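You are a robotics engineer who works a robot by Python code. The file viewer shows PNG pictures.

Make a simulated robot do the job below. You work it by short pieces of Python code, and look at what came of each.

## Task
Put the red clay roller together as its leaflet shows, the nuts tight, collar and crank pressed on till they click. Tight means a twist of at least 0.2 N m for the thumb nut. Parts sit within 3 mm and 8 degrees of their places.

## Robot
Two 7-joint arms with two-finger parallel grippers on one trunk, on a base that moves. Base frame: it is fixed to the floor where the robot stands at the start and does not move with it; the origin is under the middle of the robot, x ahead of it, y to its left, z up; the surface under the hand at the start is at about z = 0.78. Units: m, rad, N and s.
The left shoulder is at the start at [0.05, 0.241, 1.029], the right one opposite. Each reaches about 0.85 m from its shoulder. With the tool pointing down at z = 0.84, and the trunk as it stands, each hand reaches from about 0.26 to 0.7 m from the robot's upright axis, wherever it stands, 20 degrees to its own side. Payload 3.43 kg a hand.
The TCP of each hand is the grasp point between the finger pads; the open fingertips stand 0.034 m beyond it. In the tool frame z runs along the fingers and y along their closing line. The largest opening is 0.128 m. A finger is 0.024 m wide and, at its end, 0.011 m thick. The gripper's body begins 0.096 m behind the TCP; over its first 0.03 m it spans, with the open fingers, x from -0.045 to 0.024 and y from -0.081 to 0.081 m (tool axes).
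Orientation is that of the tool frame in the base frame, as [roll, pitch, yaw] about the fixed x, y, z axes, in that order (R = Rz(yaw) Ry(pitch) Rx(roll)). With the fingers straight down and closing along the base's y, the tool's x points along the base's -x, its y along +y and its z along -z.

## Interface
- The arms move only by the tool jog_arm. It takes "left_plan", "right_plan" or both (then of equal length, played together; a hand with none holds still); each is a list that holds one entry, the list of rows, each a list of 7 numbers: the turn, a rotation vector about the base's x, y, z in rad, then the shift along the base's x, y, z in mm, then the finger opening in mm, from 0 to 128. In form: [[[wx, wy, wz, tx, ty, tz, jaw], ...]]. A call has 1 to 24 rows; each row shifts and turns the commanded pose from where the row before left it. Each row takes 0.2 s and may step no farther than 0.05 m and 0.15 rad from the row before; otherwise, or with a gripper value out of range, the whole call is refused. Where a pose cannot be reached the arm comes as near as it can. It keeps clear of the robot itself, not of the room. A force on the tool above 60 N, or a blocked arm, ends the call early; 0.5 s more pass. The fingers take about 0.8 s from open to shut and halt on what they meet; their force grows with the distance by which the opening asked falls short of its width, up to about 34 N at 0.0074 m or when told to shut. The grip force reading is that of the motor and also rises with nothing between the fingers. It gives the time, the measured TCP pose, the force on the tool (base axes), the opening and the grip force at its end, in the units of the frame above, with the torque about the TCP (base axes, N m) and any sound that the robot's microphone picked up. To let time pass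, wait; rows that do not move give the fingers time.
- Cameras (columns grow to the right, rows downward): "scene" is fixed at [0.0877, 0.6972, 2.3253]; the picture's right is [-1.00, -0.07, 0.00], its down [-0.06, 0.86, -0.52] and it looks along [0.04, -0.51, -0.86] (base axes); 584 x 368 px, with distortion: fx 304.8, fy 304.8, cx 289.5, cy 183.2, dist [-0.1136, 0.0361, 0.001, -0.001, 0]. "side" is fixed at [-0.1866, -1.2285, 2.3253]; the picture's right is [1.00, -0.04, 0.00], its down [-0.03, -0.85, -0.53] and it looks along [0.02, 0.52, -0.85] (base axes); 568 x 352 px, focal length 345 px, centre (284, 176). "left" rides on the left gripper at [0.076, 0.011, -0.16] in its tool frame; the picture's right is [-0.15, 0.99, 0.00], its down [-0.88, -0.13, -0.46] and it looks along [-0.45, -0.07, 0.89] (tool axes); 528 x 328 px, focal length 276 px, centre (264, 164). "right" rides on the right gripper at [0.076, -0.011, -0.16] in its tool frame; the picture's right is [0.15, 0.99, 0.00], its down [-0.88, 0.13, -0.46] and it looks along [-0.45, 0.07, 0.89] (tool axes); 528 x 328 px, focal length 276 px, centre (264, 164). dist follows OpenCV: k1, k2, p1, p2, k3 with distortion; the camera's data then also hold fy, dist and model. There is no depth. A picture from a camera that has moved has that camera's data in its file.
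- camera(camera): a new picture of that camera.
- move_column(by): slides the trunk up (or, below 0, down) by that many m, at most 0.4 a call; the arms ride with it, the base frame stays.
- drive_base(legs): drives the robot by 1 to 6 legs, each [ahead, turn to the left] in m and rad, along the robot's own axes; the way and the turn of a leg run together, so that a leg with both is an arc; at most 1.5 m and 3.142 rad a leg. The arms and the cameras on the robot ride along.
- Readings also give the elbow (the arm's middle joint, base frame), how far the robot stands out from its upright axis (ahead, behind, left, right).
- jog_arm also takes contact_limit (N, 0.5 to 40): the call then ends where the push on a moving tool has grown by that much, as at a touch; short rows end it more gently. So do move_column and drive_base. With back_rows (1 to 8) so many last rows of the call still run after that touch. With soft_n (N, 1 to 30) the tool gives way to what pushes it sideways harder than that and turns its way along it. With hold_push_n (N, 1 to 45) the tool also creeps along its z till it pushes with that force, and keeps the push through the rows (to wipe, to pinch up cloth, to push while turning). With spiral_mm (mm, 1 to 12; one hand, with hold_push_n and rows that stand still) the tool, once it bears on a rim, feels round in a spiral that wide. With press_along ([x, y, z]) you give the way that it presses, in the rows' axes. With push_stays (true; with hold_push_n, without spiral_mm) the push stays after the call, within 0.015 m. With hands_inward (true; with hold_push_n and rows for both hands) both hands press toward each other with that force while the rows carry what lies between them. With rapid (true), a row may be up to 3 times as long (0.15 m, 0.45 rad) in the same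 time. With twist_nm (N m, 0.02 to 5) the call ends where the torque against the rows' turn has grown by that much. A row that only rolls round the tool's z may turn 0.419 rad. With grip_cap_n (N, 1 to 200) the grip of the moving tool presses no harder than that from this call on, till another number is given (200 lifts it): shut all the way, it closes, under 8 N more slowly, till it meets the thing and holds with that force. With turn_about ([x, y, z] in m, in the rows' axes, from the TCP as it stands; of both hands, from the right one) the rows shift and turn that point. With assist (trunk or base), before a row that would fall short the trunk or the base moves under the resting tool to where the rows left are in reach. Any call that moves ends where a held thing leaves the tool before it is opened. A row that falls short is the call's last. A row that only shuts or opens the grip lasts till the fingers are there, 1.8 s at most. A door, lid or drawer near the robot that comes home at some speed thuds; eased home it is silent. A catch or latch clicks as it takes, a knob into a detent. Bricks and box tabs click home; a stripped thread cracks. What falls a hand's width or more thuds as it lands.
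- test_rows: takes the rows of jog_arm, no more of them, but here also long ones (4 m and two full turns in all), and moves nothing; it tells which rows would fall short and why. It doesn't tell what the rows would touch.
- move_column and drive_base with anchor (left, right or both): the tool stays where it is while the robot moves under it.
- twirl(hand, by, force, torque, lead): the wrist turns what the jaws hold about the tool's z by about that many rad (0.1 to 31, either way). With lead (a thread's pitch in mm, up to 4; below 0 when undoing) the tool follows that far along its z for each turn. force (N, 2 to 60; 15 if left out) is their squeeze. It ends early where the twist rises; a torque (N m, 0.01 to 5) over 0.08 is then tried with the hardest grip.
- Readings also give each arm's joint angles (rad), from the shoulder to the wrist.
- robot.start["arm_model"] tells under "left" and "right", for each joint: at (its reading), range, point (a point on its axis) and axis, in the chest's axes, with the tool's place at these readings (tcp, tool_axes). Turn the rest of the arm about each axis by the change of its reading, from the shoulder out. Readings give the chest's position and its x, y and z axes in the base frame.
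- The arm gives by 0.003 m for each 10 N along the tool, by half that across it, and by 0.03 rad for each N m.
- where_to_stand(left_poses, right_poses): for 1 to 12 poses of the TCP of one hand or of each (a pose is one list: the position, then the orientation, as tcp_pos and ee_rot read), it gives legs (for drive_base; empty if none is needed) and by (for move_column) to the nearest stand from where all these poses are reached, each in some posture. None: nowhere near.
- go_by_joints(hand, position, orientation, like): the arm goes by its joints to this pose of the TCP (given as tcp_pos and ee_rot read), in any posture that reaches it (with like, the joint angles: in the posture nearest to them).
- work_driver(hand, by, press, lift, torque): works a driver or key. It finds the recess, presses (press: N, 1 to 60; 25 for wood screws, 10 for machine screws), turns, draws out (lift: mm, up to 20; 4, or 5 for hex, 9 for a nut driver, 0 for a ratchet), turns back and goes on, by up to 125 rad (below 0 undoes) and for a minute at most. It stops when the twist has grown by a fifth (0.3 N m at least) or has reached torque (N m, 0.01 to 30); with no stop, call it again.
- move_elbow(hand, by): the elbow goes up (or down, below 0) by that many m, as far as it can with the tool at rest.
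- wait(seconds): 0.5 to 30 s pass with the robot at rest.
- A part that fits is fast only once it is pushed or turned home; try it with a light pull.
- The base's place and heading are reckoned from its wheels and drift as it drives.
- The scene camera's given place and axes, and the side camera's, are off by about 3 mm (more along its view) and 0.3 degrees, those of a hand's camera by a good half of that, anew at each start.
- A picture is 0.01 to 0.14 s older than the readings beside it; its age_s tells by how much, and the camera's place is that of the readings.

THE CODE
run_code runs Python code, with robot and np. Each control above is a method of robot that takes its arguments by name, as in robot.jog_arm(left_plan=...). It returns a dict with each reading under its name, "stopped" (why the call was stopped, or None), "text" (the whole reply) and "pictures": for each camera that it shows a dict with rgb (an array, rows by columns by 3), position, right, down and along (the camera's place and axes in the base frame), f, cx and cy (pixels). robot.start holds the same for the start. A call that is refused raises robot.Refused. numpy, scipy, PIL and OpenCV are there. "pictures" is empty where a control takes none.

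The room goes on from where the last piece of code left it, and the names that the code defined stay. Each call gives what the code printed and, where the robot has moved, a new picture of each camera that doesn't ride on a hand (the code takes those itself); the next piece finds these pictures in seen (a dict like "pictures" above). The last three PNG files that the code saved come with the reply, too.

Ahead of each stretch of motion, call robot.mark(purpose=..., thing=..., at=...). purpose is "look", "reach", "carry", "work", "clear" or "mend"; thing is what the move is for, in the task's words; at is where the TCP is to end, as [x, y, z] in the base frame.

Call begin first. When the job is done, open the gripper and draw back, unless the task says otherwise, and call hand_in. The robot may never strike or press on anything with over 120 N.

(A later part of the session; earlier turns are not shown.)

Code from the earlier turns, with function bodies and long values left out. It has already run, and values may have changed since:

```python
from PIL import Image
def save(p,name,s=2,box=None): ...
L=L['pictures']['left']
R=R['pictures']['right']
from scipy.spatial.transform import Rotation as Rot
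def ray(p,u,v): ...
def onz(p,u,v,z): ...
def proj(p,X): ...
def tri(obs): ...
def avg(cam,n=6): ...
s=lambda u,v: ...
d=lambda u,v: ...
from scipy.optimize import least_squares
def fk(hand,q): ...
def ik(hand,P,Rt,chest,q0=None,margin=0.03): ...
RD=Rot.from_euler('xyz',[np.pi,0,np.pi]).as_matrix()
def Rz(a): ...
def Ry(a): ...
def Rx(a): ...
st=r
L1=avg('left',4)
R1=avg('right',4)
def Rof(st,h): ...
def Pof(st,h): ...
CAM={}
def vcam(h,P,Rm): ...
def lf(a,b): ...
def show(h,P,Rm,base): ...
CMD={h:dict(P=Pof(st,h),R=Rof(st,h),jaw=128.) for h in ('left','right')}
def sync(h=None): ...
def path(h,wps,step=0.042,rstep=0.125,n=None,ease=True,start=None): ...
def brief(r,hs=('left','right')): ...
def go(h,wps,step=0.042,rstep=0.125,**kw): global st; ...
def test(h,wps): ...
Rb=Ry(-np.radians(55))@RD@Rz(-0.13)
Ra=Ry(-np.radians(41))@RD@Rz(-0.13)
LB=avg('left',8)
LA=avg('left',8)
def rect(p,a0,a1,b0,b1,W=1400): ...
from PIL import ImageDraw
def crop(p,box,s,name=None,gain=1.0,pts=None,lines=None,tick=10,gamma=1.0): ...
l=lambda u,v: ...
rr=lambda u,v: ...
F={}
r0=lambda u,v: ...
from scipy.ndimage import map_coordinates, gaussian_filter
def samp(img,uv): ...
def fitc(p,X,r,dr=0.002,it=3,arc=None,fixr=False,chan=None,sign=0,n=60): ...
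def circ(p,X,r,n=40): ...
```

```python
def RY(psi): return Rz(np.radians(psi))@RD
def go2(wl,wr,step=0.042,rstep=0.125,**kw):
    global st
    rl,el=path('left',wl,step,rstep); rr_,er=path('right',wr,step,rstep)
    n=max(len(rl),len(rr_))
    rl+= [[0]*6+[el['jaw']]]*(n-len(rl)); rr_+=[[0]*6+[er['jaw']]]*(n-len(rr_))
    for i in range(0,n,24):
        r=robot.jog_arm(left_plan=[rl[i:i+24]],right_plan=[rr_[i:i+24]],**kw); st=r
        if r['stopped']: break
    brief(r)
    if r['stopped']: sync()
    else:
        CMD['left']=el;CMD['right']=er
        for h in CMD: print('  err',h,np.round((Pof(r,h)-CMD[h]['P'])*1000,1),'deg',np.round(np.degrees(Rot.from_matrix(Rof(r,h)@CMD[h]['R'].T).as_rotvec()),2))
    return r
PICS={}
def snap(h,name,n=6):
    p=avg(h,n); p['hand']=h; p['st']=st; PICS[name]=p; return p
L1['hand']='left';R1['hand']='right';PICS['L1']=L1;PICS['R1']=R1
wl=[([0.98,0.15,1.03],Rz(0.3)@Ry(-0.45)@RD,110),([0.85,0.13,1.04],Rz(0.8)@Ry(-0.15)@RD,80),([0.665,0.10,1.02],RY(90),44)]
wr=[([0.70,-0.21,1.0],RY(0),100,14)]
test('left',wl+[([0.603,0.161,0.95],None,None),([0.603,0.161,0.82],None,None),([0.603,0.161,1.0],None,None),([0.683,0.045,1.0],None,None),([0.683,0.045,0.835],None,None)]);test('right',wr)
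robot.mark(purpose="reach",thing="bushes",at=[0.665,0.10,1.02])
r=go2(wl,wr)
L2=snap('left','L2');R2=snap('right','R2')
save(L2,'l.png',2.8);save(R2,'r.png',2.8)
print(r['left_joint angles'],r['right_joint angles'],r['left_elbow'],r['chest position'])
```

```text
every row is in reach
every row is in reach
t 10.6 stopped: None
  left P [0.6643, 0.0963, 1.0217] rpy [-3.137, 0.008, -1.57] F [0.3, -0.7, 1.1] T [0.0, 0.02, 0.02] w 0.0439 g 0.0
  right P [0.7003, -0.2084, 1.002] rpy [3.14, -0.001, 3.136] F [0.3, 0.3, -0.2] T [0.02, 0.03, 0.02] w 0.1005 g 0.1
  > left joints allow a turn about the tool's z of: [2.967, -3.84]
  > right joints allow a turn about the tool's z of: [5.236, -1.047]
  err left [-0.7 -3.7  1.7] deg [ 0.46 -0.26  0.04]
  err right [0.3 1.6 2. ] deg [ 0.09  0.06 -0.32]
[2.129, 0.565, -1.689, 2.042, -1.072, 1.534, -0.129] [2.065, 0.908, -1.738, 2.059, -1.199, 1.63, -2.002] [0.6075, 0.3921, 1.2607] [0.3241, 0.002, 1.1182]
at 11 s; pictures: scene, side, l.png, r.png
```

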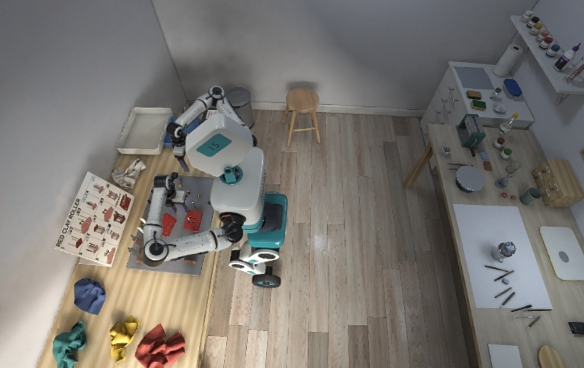

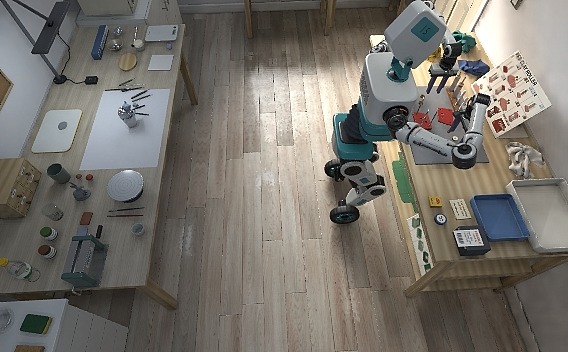

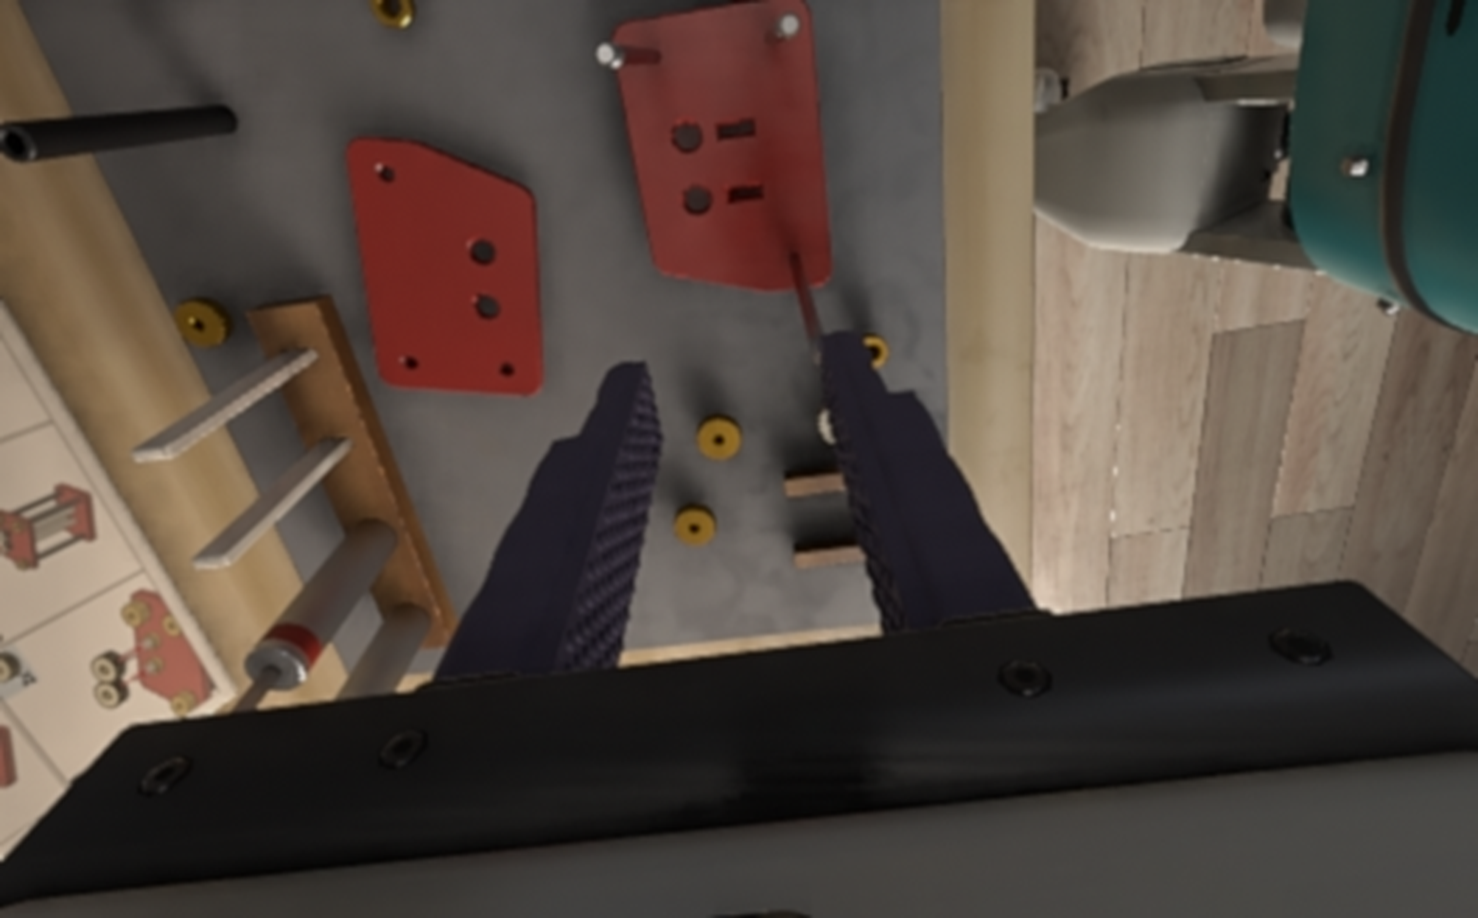

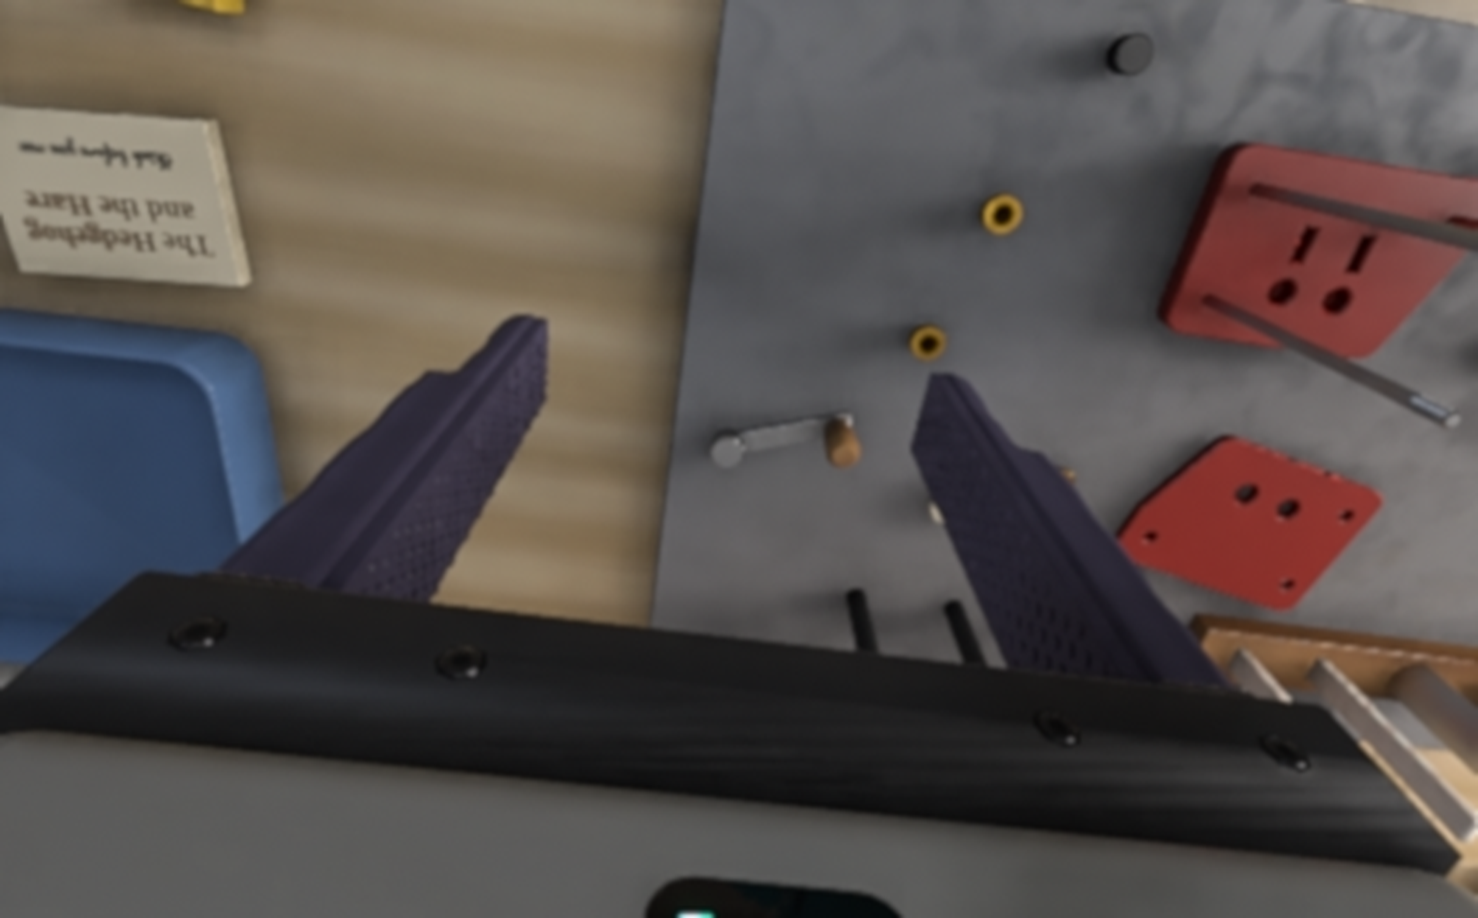

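```python
def tcp_of(p):
    h=p['hand'];c=CAM[h]
    A=np.stack([p['right'],p['down'],p['along']],1);B=np.stack([c['right'],c['down'],c['along']],1)
    Rm=Rot.from_matrix(A@B.T).as_matrix(); return p['position']-Rm@c['position'],Rm
print(tcp_of(L2)[0],Pof(st,'left'),tcp_of(R2)[0],Pof(st,'right'))
COR={'left':np.zeros(6),'right':np.zeros(6)}
def cor(p,c=None):
    c=COR[p['hand']] if c is None else c
    A=np.stack([p['right'],p['down'],p['along']],1); A=Rot.from_matrix(A).as_matrix()
    A2=A@Rot.from_rotvec(c[3:]).as_matrix()
    q=dict(p); q['position']=p['position']+A@c[:3]; q['right'],q['down'],q['along']=A2.T; return q
F.update(baseR=np.array([0.6815,0.045,0.803]),baseL=np.array([0.6815,0.0725,0.803]))
RAD=dict(gearR=.014,gearL=.014,nut1=.012,nut2=.012,nut3=.012,bushA=.0087,bushB=.0087,bushC=.0087,bushD=.0087,tp_h1=.006,tp_h2=.006,tp_r1=.0033,tp_r2=.0033,tp_r3=.0033,baseR=.0063,baseL=.0063,collar=.008,hub=.008)
F['nut3']=np.array([0.9445,0.0991,0.799])
for k in F:
    if k.startswith(('bush','nut')): F[k]=onz(L1,*proj(L1,F[k])[0],0.80)
vis={'L1':'gearR gearL nut1 nut2 bushD tp_h1 tp_h2 tp_r1 tp_r2 tp_r3 baseR baseL collar'.split(),
'R1':'gearR nut1 nut3 bushB bushC tp_h1 tp_h2 tp_r1 tp_r2 tp_r3 hub'.split(),
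'L2':'nut1 nut2 nut3 tp_h1 tp_h2 tp_r1 tp_r2 tp_r3 baseR baseL'.split(),
'R2':'bushA bushB collar hub tp_h1 tp_h2 tp_r1 tp_r2 tp_r3 baseR baseL'.split()}
OBS={}
def measure(pn,names,dr=0.003,show=True,fn='a.png',s=7,hw=16,gain=1.4,**kw):
    p=cor(PICS[pn]); tiles=[]
    for n in names:
        o=fitc(p,F[n],RAD[n],dr=min(dr,RAD[n]*.8),it=4,**kw)
        if o is None: print(pn,n,'fail'); continue
        OBS[pn,n]=o['uv']; u,v=o['uv']
        im=crop(p,(int(u)-hw,int(v)-hw,int(u)+hw,int(v)+hw),s,gain=gain,lines=[circ(p,o['X'],o['r'])],pts=[o['uv']],tick=0)
        ImageDraw.Draw(im).text((2,2),f"{pn} {n} r{o['r']*1000:.1f}",fill=(255,255,0)); tiles.append(np.array(im))
        if show: print(pn,n,o['X'],'r %.2f res %.2f'%(o['r']*1000,o['res']))
    return tiles
def sheet(tiles,fn,cols=7):
    t=list(tiles)
    while len(t)%cols: t.append(np.zeros_like(t[0]))
    Image.fromarray(np.vstack([np.hstack(t[i:i+cols]) for i in range(0,len(t),cols)])).save(fn)
T=[measure(k,v,show=False) for k,v in vis.items()]
sheet(T[0]+T[1],'a.png');sheet(T[2]+T[3],'b.png')
```

```text
[0.6636 0.0964 1.0192] [0.6643 0.0963 1.0217] [ 0.6987 -0.2098  0.9995] [ 0.7003 -0.2084  1.002 ]
at 11 s; pictures: a.png, b.png
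```

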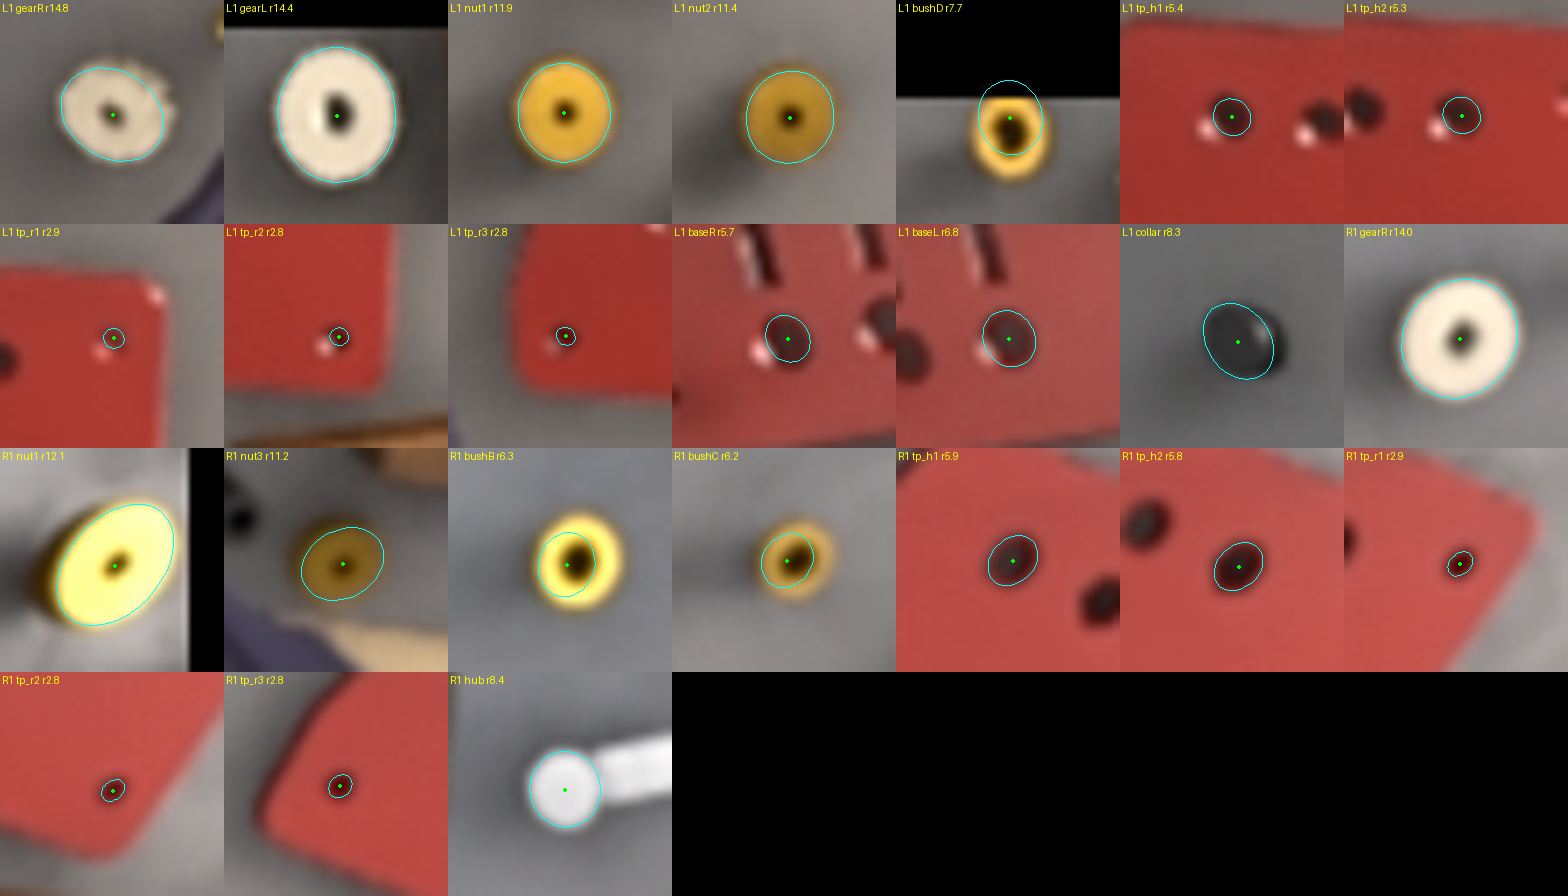

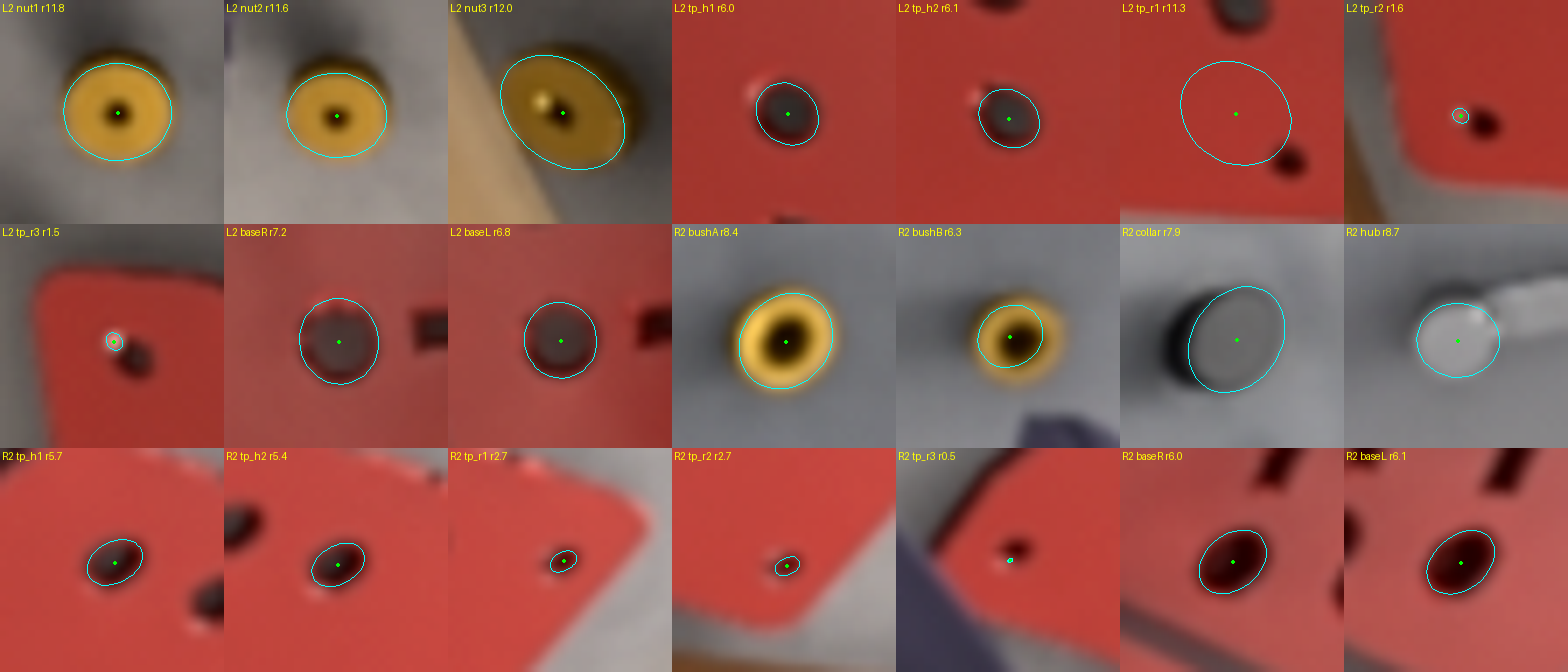

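```python
r=robot.wait(seconds=0.5); brief(r); st=r
for h in ('left','right'):
    p=robot.camera(camera=h)['pictures'][h]; Rm=Rof(r,h);P=Pof(r,h)
    print(h,Rm.T@(p['position']-P),Rm.T@p['right'],Rm.T@p['down'],Rm.T@p['along'],p['position'],PICS['L2' if h=='left' else 'R2']['position'])
for h,p in (('left',L),('right',R)):
    Rm=Rof(robot.start,h);P=Pof(robot.start,h); print(h,Rm.T@(p['position']-P),Rm.T@p['right'],Rm.T@p['down'],Rm.T@p['along'])
for h in ('left','right'):
    P,Rm,_=fk(h,r[h+'_joint angles']); A=np.array(r['chest axes']).T; print(A@P+r['chest position'])
```

```text
t 11.1 stopped: None
  left P [0.6643, 0.0965, 1.022] rpy [3.141, 0.007, -1.571] F [0.2, 0.2, 0.2] T [0.03, -0.02, -0.01] w 0.0439 g 0.0
  right P [0.7003, -0.2084, 1.0022] rpy [3.14, -0.001, 3.138] F [0.0, 0.1, -0.5] T [-0.01, -0.03, -0.01] w 0.1005 g 0.0
left [ 0.0737  0.0114 -0.1589] [-0.1457  0.9893  0.0008] [-0.8817 -0.1295 -0.4536] [-0.4486 -0.0668  0.8912] [0.653  0.0217 1.1804] [0.6527 0.0214 1.1801]
right [ 0.0771 -0.0113 -0.1588] [0.1456 0.9893 0.0002] [-0.8812  0.1298 -0.4547] [-0.4498  0.0659  0.8908] [ 0.6233 -0.2197  1.1611] [ 0.6232 -0.2198  1.1609]
left [ 0.0746  0.0114 -0.1606] [-0.1481  0.989   0.0004] [-0.8806 -0.1317 -0.4554] [-0.4503 -0.0678  0.8903]
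right [ 0.0753 -0.0107 -0.1596] [ 0.1466  0.9892 -0.0001] [-0.881   0.1305 -0.4546] [-0.4498  0.0668  0.8907]
[0.6642 0.0979 1.022 ]
[ 0.6997 -0.2084  1.0023]
at 11 s; pictures: scene, side
```

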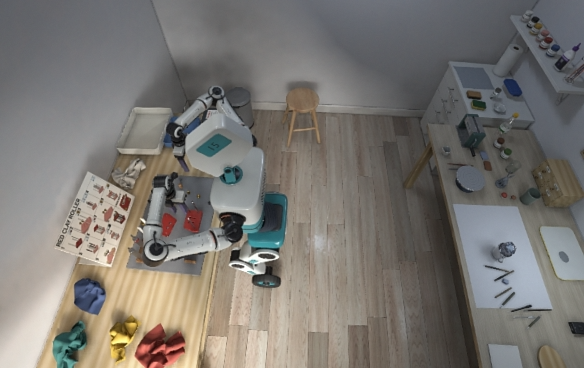

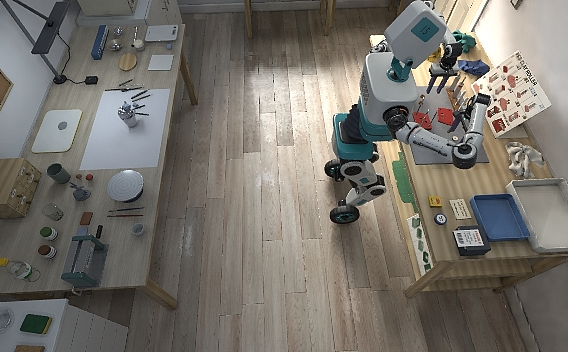

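```python
def mkcam(pos,rt,al):
    al=np.array(al)/np.linalg.norm(al);rt=np.array(rt);rt=rt-al*(rt@al);rt/=np.linalg.norm(rt)
    return dict(position=np.array(pos),right=rt,down=np.cross(al,rt),along=al)
CAM['left']=mkcam([0.0755,0.0112,-0.16],[-0.147,0.9891,0],[-0.4498,-0.0669,0.8906])
CAM['right']=mkcam([0.0755,-0.0112,-0.16],[0.147,0.9891,0],[-0.4498,0.0669,0.8906])
for p in (L,LA,LB): p['hand']='left'
R['hand']='right'
for n,p,c,Rc in [('L',L,[0.3915,0.201,1.0811],RD),('L1',L1,[0.7165,0.2027,1.1695],RD),('LB',LB,[1.085,0.15,1.05],Rb),('LA',LA,[1.035,0.15,0.957],Ra),('L2',L2,[0.665,0.10,1.02],RY(90)),('R',R,[0.5021,-0.1834,1.0384],RD),('R1',R1,[0.827,-0.1839,1.1262],RD),('R2',R2,[0.70,-0.21,1.0],RD)]:
    P,Rm=tcp_of(p); print(n,(P-c)*1000,np.degrees(Rot.from_matrix(Rm@Rc.T).as_rotvec()))
print(r['text'])
```

```text
L [1.0215 0.1004 0.6366] [ 0.0658 -0.0374  0.0883]
L1 [ 1.4654 -0.5209  1.4041] [-0.033   0.154  -0.0218]
LB [-0.1866  1.3115  2.6809] [0.1517 0.0517 0.1809]
LA [0.2621 0.445  2.1892] [ 0.1192 -0.2385  0.2876]
L2 [-0.9054 -2.1003  0.5894] [ 0.3454 -0.1586  0.1866]
R [ 0.2009  0.4242 -0.363 ] [-0.0317 -0.1085  0.0096]
R1 [0.008  1.0201 1.41  ] [ 0.0447  0.1512 -0.1559]
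R2 [-1.335   1.2612  0.8738] [ 0.0933  0.0336 -0.3031]
t: 11.1
left_tcp_pos: [0.6643, 0.0965, 1.022]
left_ee_rot: [3.141, 0.007, -1.571]
left_force: [0.2, 0.2, 0.2]
left_mean force: [0.1, 0.28, 0.26]
left_ft_torque: [0.03, -0.02, -0.01]
left_grip_width: 0.0439
left_grip_force: 0.0
left_joint angles: [2.128, 0.565, -1.688, 2.04, -1.07, 1.536, -0.134]
left_elbow: [0.6075, 0.3921, 1.2607]
right_tcp_pos: [0.7003, -0.2084, 1.0022]
right_ee_rot: [3.14, -0.001, 3.138]
right_force: [0.0, 0.1, -0.5]
right_mean force: [0.27, -0.09, 0.01]
right_ft_torque: [-0.01, -0.03, -0.01]
right_grip_width: 0.1005
right_grip_force: 0.0
right_joint angles: [2.065, 0.908, -1.738, 2.058, -1.199, 1.63, -2.002]
right_elbow: [0.5585, -0.4739, 1.2129]
trunk travel left (down, up): [-0.29, 0.111]
robot x, y, heading: [0.3179, -0.0001, -0.006]
stands out: [0.421, 0.28, 0.45, 0.536]
chest position: [0.324, 0.0021, 1.1182]
chest axes: [[1.0, -0.0015, 0.0], [0.0015, 1.0, 0.0], [0.0, 0.0, 1.0]]
at 11 s; pictures: none, as the robot has not moved
```

```python
for k in [('L1','bushD'),('R1','bushB'),('R1','bushC'),('L2','tp_r1'),('L2','tp_r2'),('L2','tp_r3'),('R2','bushB'),('R2','tp_r3'),('L2','nut3'),('R1','nut3')]: OBS.pop(k,None)
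OBS['L1','bushD']=np.array([70+956/6,31/6]);OBS['R1','bushB']=np.array([318.65,17.36]);OBS['R1','bushC']=np.array([361.0,70.18]);OBS['R2','bushB']=np.array([928/2.8,342.5/2.8])
OBS['L2','tp_r1']=np.array([507/2.8,369.5/2.8]);OBS['L2','tp_r2']=np.array([410/2.8,362/2.8]);OBS['L2','tp_r3']=np.array([385.5/2.8,172/2.8]);OBS['R2','tp_r3']=np.array([1149.5/2.8,537/2.8])
OBS['L2','nut3']=np.array([199/2.8,324/2.8]);OBS['R1','nut3']=np.array([235+814/5,779/5])
OBS['L1','bushA']=np.array([70+167/6,402/6]);OBS['L2','bushC']=np.array([392/2.8,9/2.8])
SIG={}
PC={}
def ba(verbose=True,fixed={},extra=None):
    cnt={}
    for (pn,n) in OBS: cnt[n]=cnt.get(n,0)+1
    names=[n for n in cnt if cnt[n]>=2]; pns=sorted({pn for pn,n in OBS})
    x0=np.r_[COR['left'],COR['right'],np.zeros(6*len(pns)),np.concatenate([F[n] for n in names])]
    def un(x): return {'left':x[:6],'right':x[6:12]},{pn:x[12+6*i:18+6*i] for i,pn in enumerate(pns)},{n:x[12+6*len(pns)+3*i:15+6*len(pns)+3*i] for i,n in enumerate(names)}
    keys=[k for k in OBS if k[1] in names]
    def f(x):
        C,Q,X=un(x); cams={pn:cor(PICS[pn],C[PICS[pn]['hand']]+Q[pn]) for pn in pns}
        res=[(proj(cams[pn],X[n])[0]-OBS[pn,n])/SIG.get((pn,n),0.25) for pn,n in keys]
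        for h in C: res+= [C[h][:3]/np.array([.0015,.0015,.003]),C[h][3:]/0.003]
        for pn in pns: res+=[Q[pn][:3]/0.0005,Q[pn][3:]/0.001]
        for grp in (['tp_h1','tp_h2','tp_r1','tp_r2','tp_r3'],['baseR','baseL'],['nut1','nut2','nut3'],['bushA','bushB','bushC','bushD'],['gearL','gearR']):
            g=[X[n][2] for n in grp if n in X]
            if len(g)>1: res.append((np.array(g)-np.mean(g))/0.0002)
        if extra: res+=extra(C,Q,X,cams)
        return np.concatenate(res)
    o=least_squares(f,x0,x_scale=1e-3,loss='soft_l1',f_scale=1.5)
    C,Q,X=un(o.x)
    for h in C: COR[h]=C[h].copy()
    for pn in Q: PC[pn]=Q[pn].copy()
    for n in X: F[n]=X[n].copy()
    sd=np.sqrt(np.diag(np.linalg.inv(o.jac.T@o.jac))); sC,sQ,sX=un(sd)
    if verbose:
        for h in C: print(h,np.round(C[h]*1000,2),'+-',np.round(sC[h]*1000,2))
        for pn in Q: print(pn,np.round(Q[pn]*1000,2))
        for n in X: print(n,X[n],np.round(sX[n]*1000,1))
        e=o.fun[:2*len(keys)].reshape(-1,2); print('rms',np.sqrt((e**2).mean()),[(k,np.round(v,1)) for k,v in zip(keys,e) if abs(v).max()>2])
ba()
```

```text
left [ 0.18 -1.51 -0.41  2.08  1.48  1.13] +- [1.04 1.37 2.01 2.49 2.22 2.25]
right [-0.58 -0.12 -2.84  0.28 -1.38 -0.34] +- [1.28 1.18 2.13 2.09 2.35 2.1 ]
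L1 [ 0.12 -0.16  0.13  0.13  0.48  0.3 ]
L2 [-0.1   0.01 -0.14  0.08 -0.31 -0.18]
R1 [ 0.11 -0.09  0.03  0.14  0.03  0.19]
R2 [-0.17  0.07 -0.1  -0.11 -0.18 -0.23]
gearR [ 0.8176 -0.072   0.7969] [0.9 1.  3. ]
nut1 [0.69   0.1997 0.8013] [0.8 0.9 2.7]
nut2 [0.7128 0.2535 0.8013] [0.9 1.1 2.7]
tp_h1 [0.7898 0.0849 0.7948] [0.8 0.8 2.7]
tp_h2 [0.7956 0.112  0.7947] [0.8 0.8 2.7]
tp_r1 [0.795  0.146  0.7948] [0.8 0.8 2.7]
tp_r2 [0.8442 0.1351 0.7949] [0.9 0.9 2.7]
tp_r3 [0.8239 0.0423 0.7948] [0.8 0.8 2.7]
baseR [0.6801 0.0469 0.8025] [0.7 0.7 2.6]
baseL [0.6803 0.0746 0.8025] [0.7 0.8 2.6]
collar [ 0.5947 -0.0568  0.7984] [0.9 0.9 2.7]
hub [ 0.8019 -0.2007  0.801 ] [1.1 1.3 3. ]
bushA [ 0.6648 -0.094   0.8012] [0.9 1.  2.7]
bushB [ 0.7287 -0.1119  0.801 ] [0.9 1.  2.7]
bushC [ 0.7956 -0.0208  0.801 ] [0.9 0.8 2.7]
nut3 [0.9401 0.0976 0.8013] [1.2 0.9 2.7]
rms 0.7029220271815294 [(('R1', 'bushC'), array([ 2.8, -0.1])), (('L1', 'bushA'), array([ 2.3, -0.2]))]
at 11 s; pictures: none, as the robot has not moved
```

```python
def toolcam(h,c=None):
    p=vcam(h,[0,0,0],np.eye(3)); p['hand']=h; return cor(p,c)
def fing(h,w,sg,x=0.012,z=0.034):
    c=toolcam(h); y=sg*w/2
    return [proj(c,[[x,y,-0.02],[x,y,z],[-x,y,z],[-x,y,-0.02]]),proj(c,[[x,y,z],[x,y+sg*.011,z]])]
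tiles=[]
for h,p,w in (('left',LA,.1279),('left',L2,.0439),('right',R1,.1282),('right',R2,.1005)):
    for sg in (-1,1):
        ls=fing(h,w,sg); u,v=ls[0][1]
        tiles.append(np.array(crop(p,(int(u)-24,int(v)-12,int(u)+24,int(v)+48),8,gain=2,lines=ls,gamma=.8)))
sheet(tiles,'a.png',4)
```

```text
at 11 s; pictures: a.png
```

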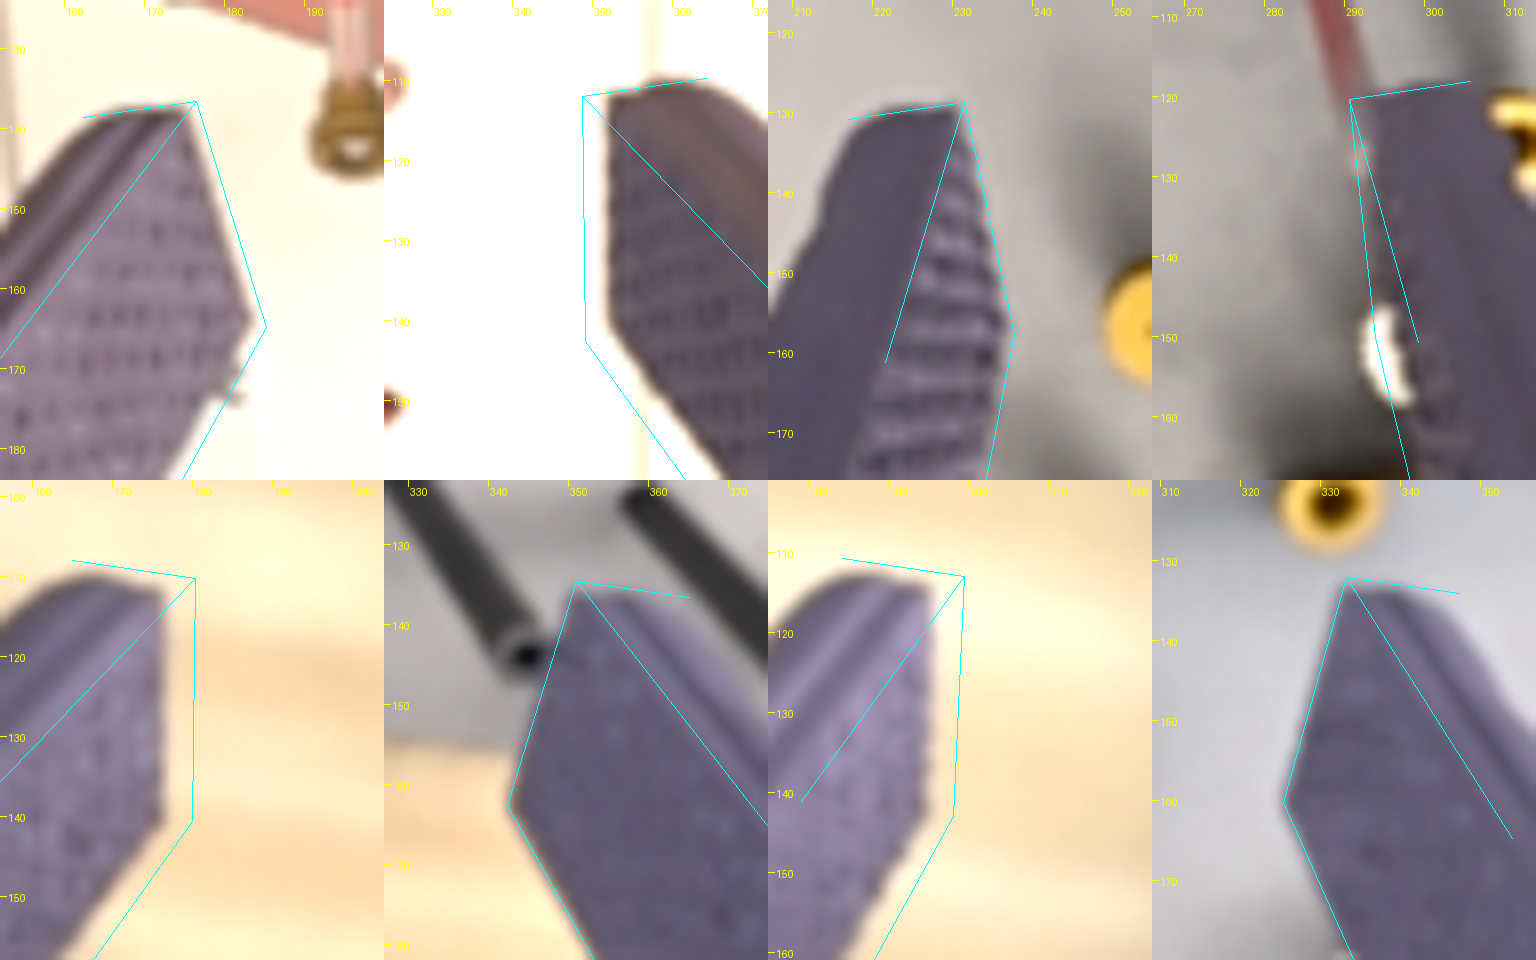

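```python
def edgepts(p,A,B,n=12,half=5,chan=None,sign=0):
    """A,B pixel ends; returns subpixel edge points"""
    img=p['rgb'].astype(float)
    if chan is not None: img=(img@np.array(chan,float))[...,None]
    A=np.array(A);B=np.array(B);t=(B-A)/np.linalg.norm(B-A);nn=np.array([-t[1],t[0]]);ss=np.linspace(-half,half,int(half*8)+1);out=[]
    for a in np.linspace(0,1,n):
        c=A+(B-A)*a; g=np.gradient(samp(img,c+ss[:,None]*nn),axis=0); g=np.linalg.norm(g,axis=1) if not sign else sign*g.sum(1); i=np.argmax(g)
        if 0<i<len(ss)-1:
            dd=0.5*(g[i-1]-g[i+1])/(g[i-1]-2*g[i]+g[i+1]-1e-9); out.append(c+(ss[i]+dd*(ss[1]-ss[0]))*nn)
    return np.array(out)
def onplane(c,uv,ax,val):
    o,d=ray(c,*uv); return o+d*(val-o[ax])/d[ax]
FE=[]
for h,p,w in (('left',L1,.1279),('left',LA,.1279),('left',LB,.1279),('left',L,.1279),('left',L2,.0439),('right',R1,.1282),('right',R,.1282),('right',R2,.1005)):
    c=toolcam(h)
    for sg in (-1,1):
        y=sg*(w/2+.0014)
        e=edgepts(p,*proj(c,[[.008,y,.034],[-.008,y,.034]])); X=np.array([onplane(c,q,2,.034) for q in e])
        e2=edgepts(p,*proj(c,[[.0115,y+sg*.0015,.034],[.0115,y+sg*.003,.034]]),n=4,half=4); X2=np.array([onplane(c,q,2,.034) for q in e2])
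        e3=edgepts(p,*proj(c,[[-.0115,y,.030],[-.0115,y,.015]]),n=8,half=4); 
        X3=np.array([onplane(c,q,1,np.median(X[:,1])) for q in e3])
        print(h,w,sg,'y %.2f (%.2f) slope %.3f'%(np.median(X[:,1])*1000,(np.median(X[:,1])-sg*w/2)*1000,np.polyfit(X[:,0],X[:,1],1)[0]),'xnear %.2f xfar %.2f'%(np.median(X2[:,0])*1000,np.median(X3[:,0])*1000))
        FE.append((h,w,sg,e,e2,e3))
```

```text
left 0.1279 -1 y -64.90 (-0.95) slope -0.047 xnear 12.29 xfar -14.01
left 0.1279 1 y 65.86 (1.91) slope 0.003 xnear 12.03 xfar -10.84
left 0.1279 -1 y -65.03 (-1.08) slope 0.000 xnear 12.02 xfar -11.36
left 0.1279 1 y 65.81 (1.86) slope 0.004 xnear 12.07 xfar -10.88
left 0.1279 -1 y -65.00 (-1.05) slope 0.002 xnear 12.07 xfar -11.33
left 0.1279 1 y 65.80 (1.85) slope 0.121 xnear 12.11 xfar -10.92
left 0.1279 -1 y -64.99 (-1.04) slope 0.004 xnear 12.11 xfar -11.36
left 0.1279 1 y 65.78 (1.83) slope 0.007 xnear 12.00 xfar -10.82
left 0.0439 -1 y -22.40 (-0.45) slope 0.014 xnear 12.15 xfar -11.11
left 0.0439 1 y 22.82 (0.87) slope 0.041 xnear 12.27 xfar -8.19
right 0.1282 -1 y -66.70 (-2.60) slope 0.000 xnear 10.73 xfar -12.32
right 0.1282 1 y 63.81 (-0.29) slope 0.044 xnear 11.50 xfar -11.89
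right 0.1282 -1 y -66.86 (-2.76) slope 0.012 xnear 10.69 xfar -12.51
right 0.1282 1 y 63.88 (-0.22) slope -0.003 xnear 11.35 xfar -12.32
right 0.1005 -1 y -52.79 (-2.54) slope 0.005 xnear 10.82 xfar -12.32
right 0.1005 1 y 49.95 (-0.30) slope -0.010 xnear 11.54 xfar -12.10
at 11 s; pictures: none, as the robot has not moved
```

```python
FE2=[FE[i] for i in (2,3,4,6,7,8,10,11,12,13,14,15)]
FE2.append((FE[9][0],FE[9][1],FE[9][2],FE[9][3][:4],FE[9][4],FE[9][5][:0]))
EXTRA_PRI={}
def fextra(C,Q,X,cams):
    tc={h:toolcam(h,C[h]) for h in C}; g=[];xs=[];sl=[]
    for h,w,sg,e,e2,e3 in FE2:
        c=tc[h]; y=np.median([onplane(c,q,2,.034)[1] for q in e[::3]]) if False else onplane(c,np.median(e,0),2,.034)[1]
        g.append(sg*y-w/2)
        if len(e3): xs.append((onplane(c,np.median(e2,0),2,.034)[0]+onplane(c,np.median(e3,0),1,y)[0])/2)
    g=np.array(g);xs=np.array(xs)
    out=[(g-g.mean())/0.00012,[(g.mean()-0.0002)/0.0005],xs/0.0005]
    for n,(v,sd) in EXTRA_PRI.items(): out.append([(X[n][2]-v)/sd])
    fextra.last=(g,xs)
    return out
ba(extra=fextra); print(fextra.last[0]*1000,fextra.last[1]*1000)
```

```text
left [ 0.01 -1.22  2.54  3.17  0.55  2.79] +- [0.41 0.48 0.47 2.05 1.83 1.67]
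right [ 1.11 -0.5  -1.04  0.87 -2.13  1.14] +- [0.46 0.46 0.48 2.02 2.   1.52]
L1 [ 0.3  -0.24  0.13  0.27  0.91  0.43]
L2 [-0.18  0.   -0.44  0.12 -0.58 -0.22]
R1 [ 0.04 -0.29  0.16  0.39 -0.31 -0.06]
R2 [-0.14  0.16 -0.07 -0.22 -0.14 -0.18]
gearR [ 0.8173 -0.0711  0.7962] [0.7 0.6 1.8]
nut1 [0.6906 0.1998 0.8008] [0.6 0.8 1.6]
nut2 [0.7135 0.2532 0.8008] [0.7 1.  1.6]
tp_h1 [0.7898 0.0853 0.7943] [0.6 0.6 1.5]
tp_h2 [0.7957 0.1122 0.7943] [0.7 0.7 1.5]
tp_r1 [0.7951 0.1461 0.7944] [0.7 0.7 1.5]
tp_r2 [0.8441 0.1351 0.7944] [0.8 0.7 1.5]
tp_r3 [0.8237 0.0428 0.7943] [0.7 0.6 1.5]
baseR [0.6805 0.0476 0.802 ] [0.5 0.6 1.4]
baseL [0.6808 0.0752 0.802 ] [0.5 0.6 1.4]
collar [ 0.5952 -0.0556  0.7979] [0.6 0.6 1.5]
hub [ 0.8015 -0.1993  0.8004] [0.8 0.6 2. ]
bushA [ 0.665  -0.0927  0.8006] [0.6 0.6 1.6]
bushB [ 0.7287 -0.1107  0.8005] [0.6 0.6 1.6]
bushC [ 0.7955 -0.02    0.8004] [0.7 0.6 1.6]
nut3 [0.9395 0.0976 0.8008] [1.  0.7 1.6]
rms 0.7130666093588841 [(('R1', 'bushC'), array([ 3. , -0.1])), (('L1', 'bushA'), array([ 2.3, -0.2]))]
[0.5932 0.6199 0.605  0.5289 0.596  0.5785 0.4994 0.4238 0.673  0.5924
 0.5581 0.6738 0.524 ] [-0.6985  0.0834  0.1099  0.1415  0.1084  0.3192 -0.1409  0.3227 -0.1931
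 -0.0574 -0.1936  0.2536]
at 11 s; pictures: none, as the robot has not moved
```

```python
def cp(pn): return cor(PICS[pn],COR[PICS[pn]['hand']]+PC.get(pn,np.zeros(6)))
F['bushD']=onz(cp('L1'),*OBS['L1','bushD'],0.8005); F['gearL']=onz(cp('L1'),*OBS['L1','gearL'],0.796);print(F['bushD'],F['gearL'])
print(tri([(cp('L2'),604/2.8,53/2.8),(cp('R2'),1453/2.8,420/2.8),(cp('L1'),70+320/6,521/6)]))
print(tri([(cp('L2'),790/2.8,24/2.8),(cp('L1'),70+234/6,286/6)]))
b=F['bushD']
robot.mark(purpose="reach",thing="bush",at=[b[0],b[1],0.829])
r=go('left',[([b[0]+0.008,b[1]-0.005,0.985],RY(90),38),([b[0],b[1],0.93],None,36),([b[0],b[1],0.86],None,36,3)])
L3=snap('left','L3')
save(L3,'l.png',2.8)
```

```text
[0.6051 0.1623 0.8005] [0.6216 0.201  0.796 ]
(array([0.6885, 0.0135, 0.9434]), [array([ 0.1, -0.6]), array([0.1, 0.5]), array([ 0.2, -0.2])])
(array([0.6387, 0.0145, 0.9453]), [array([-0.1,  0. ]), array([-0. , -0.1])])
t 13.2 stopped: None
  left P [0.6047, 0.1609, 0.8616] rpy [-3.141, 0.001, -1.57] F [-0.1, -0.6, -0.1] T [0.01, 0.01, 0.02] w 0.0359 g 0.0
  > left joints allow a turn about the tool's z of: [2.967, -2.967]
  err mm [-0.4 -1.4  1.6] deg [ 0.06 -0.03  0.05]
at 13 s; pictures: scene, side, l.png
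```

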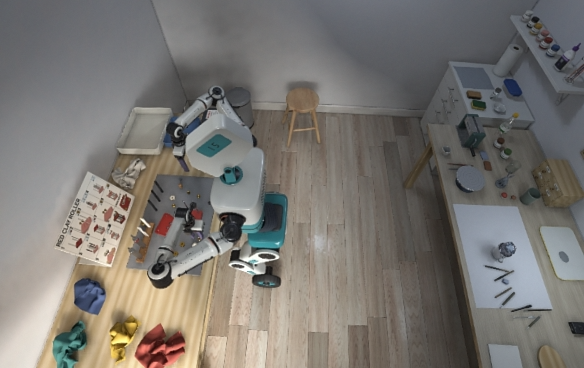

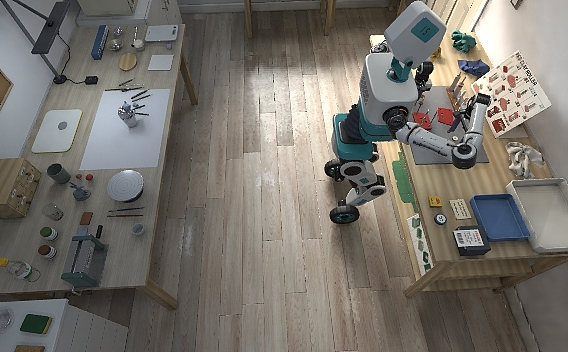

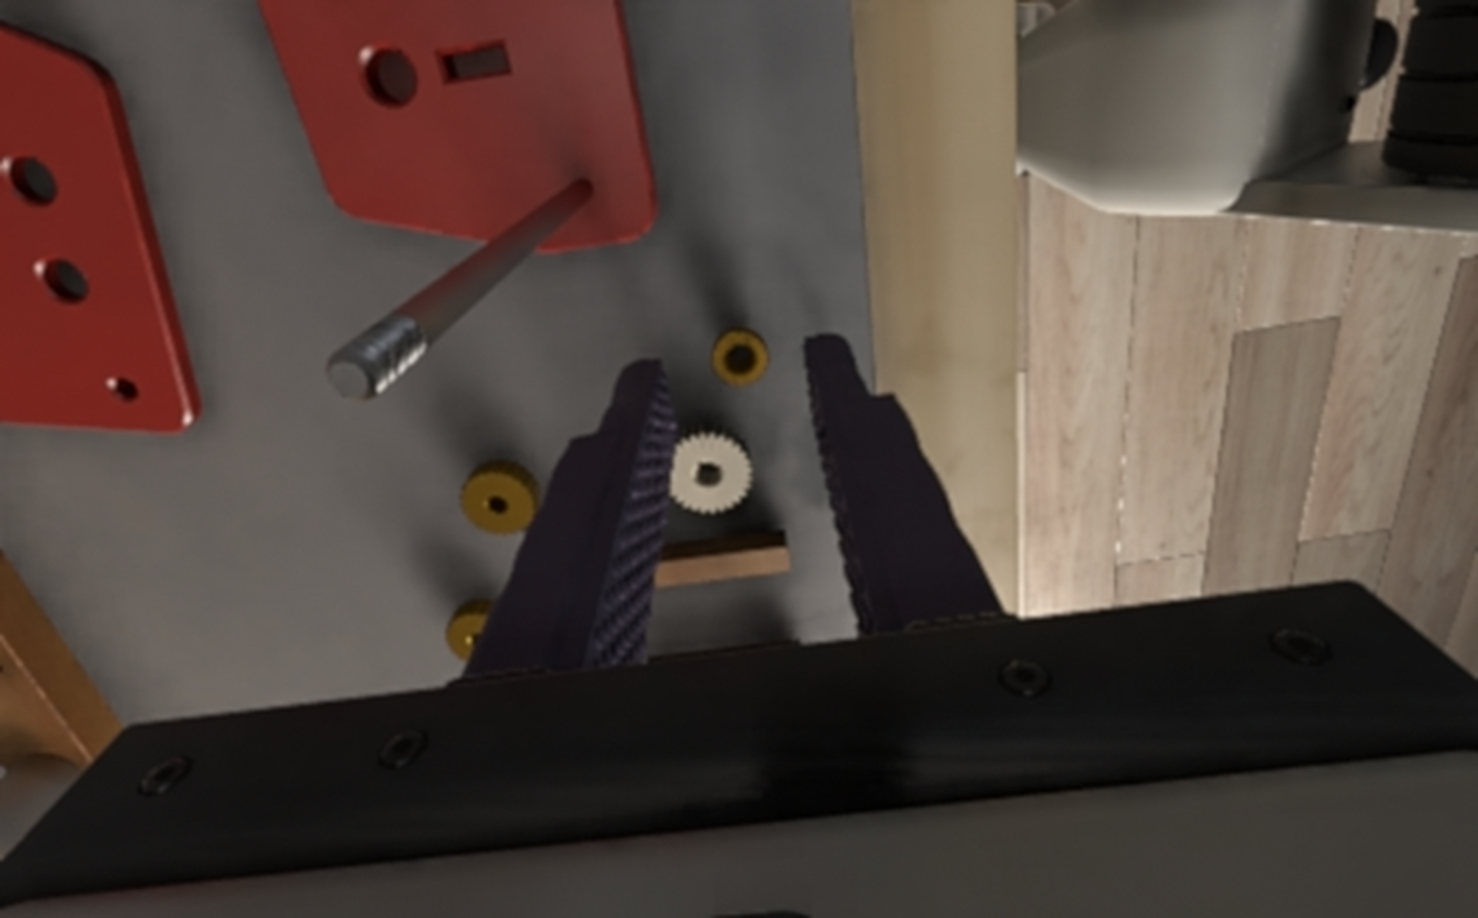

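```python
RAD.update(baseL=.0068,baseR=.0068,tp_h1=.0068,tp_h2=.0068,bushD=.0085,bushA=.0085,bushB=.0085,bushC=.0085,nut1=.0118,nut2=.0118)
T=measure('L3',['bushD','nut1','baseL','tp_h1','tp_h2','gearL'],dr=0.0025,hw=22,s=6,gain=1.8)
F['rodNL']=np.array([0.639,0.107,0.944]);F['rodNR']=np.array([0.6387,0.0145,0.944]);F['rodFR']=np.array([0.6885,0.0135,0.944])
OBS['L3','rodNL']=np.array([348/2.8,377/2.8]);OBS['L1','rodNL']=np.array([70+657/6,217/6])
OBS['L2','rodNR']=np.array([790/2.8,24/2.8]);OBS['L1','rodNR']=np.array([70+234/6,286/6])
OBS['L2','rodFR']=np.array([604/2.8,53/2.8]);OBS['R2','rodFR']=np.array([1453/2.8,420/2.8]);OBS['L1','rodFR']=np.array([70+320/6,521/6])
for k in OBS:
    if k[1].startswith('rod'): SIG[k]=0.6
sheet(T,'a.png',6)
crop(L3,(110,0,290,200),6,'b.png',gain=1.8)
ba(extra=fextra)
```

```text
L3 bushD [0.6043 0.1608 0.8005] r 7.20 res 0.13
L3 nut1 [0.6908 0.2003 0.8008] r 11.69 res 0.13
L3 baseL [0.6808 0.0761 0.802 ] r 6.50 res 0.06
L3 tp_h1 [0.7897 0.0854 0.7943] r 6.11 res 0.05
L3 tp_h2 [0.7959 0.1125 0.7943] r 6.13 res 0.07
L3 gearL [0.6221 0.2021 0.796 ] r 14.34 res 0.14
left [ 0.05 -1.52  2.43  1.79  0.29  3.33] +- [0.35 0.4  0.46 1.64 1.58 1.54]
right [ 0.95 -0.44 -1.07  1.14 -1.52  1.6 ] +- [0.39 0.42 0.47 1.83 1.72 1.39]
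L1 [ 0.41 -0.46  0.07  0.47  0.89  0.5 ]
L2 [-0.13  0.01 -0.42 -0.05 -0.78  0.03]
L3 [-0.14 -0.06 -0.09  0.04  0.1  -0.23]
R1 [ 0.03 -0.23  0.28  0.29 -0.29 -0.18]
R2 [-0.15  0.16 -0.13 -0.14 -0.12  0.05]
gearR [ 0.8172 -0.071   0.797 ] [0.6 0.6 1.2]
gearL [0.622  0.2014 0.7971] [0.5 0.7 1.2]
nut1 [0.6907 0.1999 0.8014] [0.5 0.6 1.1]
nut2 [0.7136 0.2533 0.8013] [0.6 0.7 1.1]
tp_h1 [0.7897 0.0853 0.7946] [0.5 0.5 1. ]
tp_h2 [0.7957 0.1122 0.7946] [0.6 0.5 1. ]
tp_r1 [0.7951 0.1462 0.7947] [0.6 0.6 1. ]
tp_r2 [0.8441 0.1352 0.7948] [0.6 0.6 1. ]
tp_r3 [0.8236 0.0429 0.7947] [0.6 0.5 1. ]
baseR [0.6805 0.0479 0.802 ] [0.5 0.5 1. ]
baseL [0.6809 0.0758 0.802 ] [0.4 0.4 1. ]
collar [ 0.5952 -0.0553  0.7979] [0.5 0.5 1.2]
hub [ 0.8016 -0.1992  0.8   ] [0.8 0.6 1.9]
bushA [ 0.6652 -0.0921  0.7991] [0.5 0.7 1.3]
bushD [0.6046 0.1614 0.7989] [0.5 0.7 1.3]
bushB [ 0.7288 -0.1101  0.799 ] [0.5 0.5 1.2]
bushC [ 0.7959 -0.0199  0.7989] [0.6 0.5 1.2]
nut3 [0.9393 0.0976 0.8013] [0.9 0.7 1.1]
rodNL [0.6387 0.1077 0.9436] [0.7 0.5 1.2]
rodNR [0.6385 0.0146 0.9451] [0.5 0.6 2.1]
rodFR [0.6884 0.0138 0.9433] [0.5 0.5 0.9]
rms 0.7841509039689205 [(('L1', 'bushD'), array([-2.4, -0.9])), (('L1', 'bushA'), array([ 5.3, -0.3]))]
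at 13 s; pictures: a.png, b.png
```

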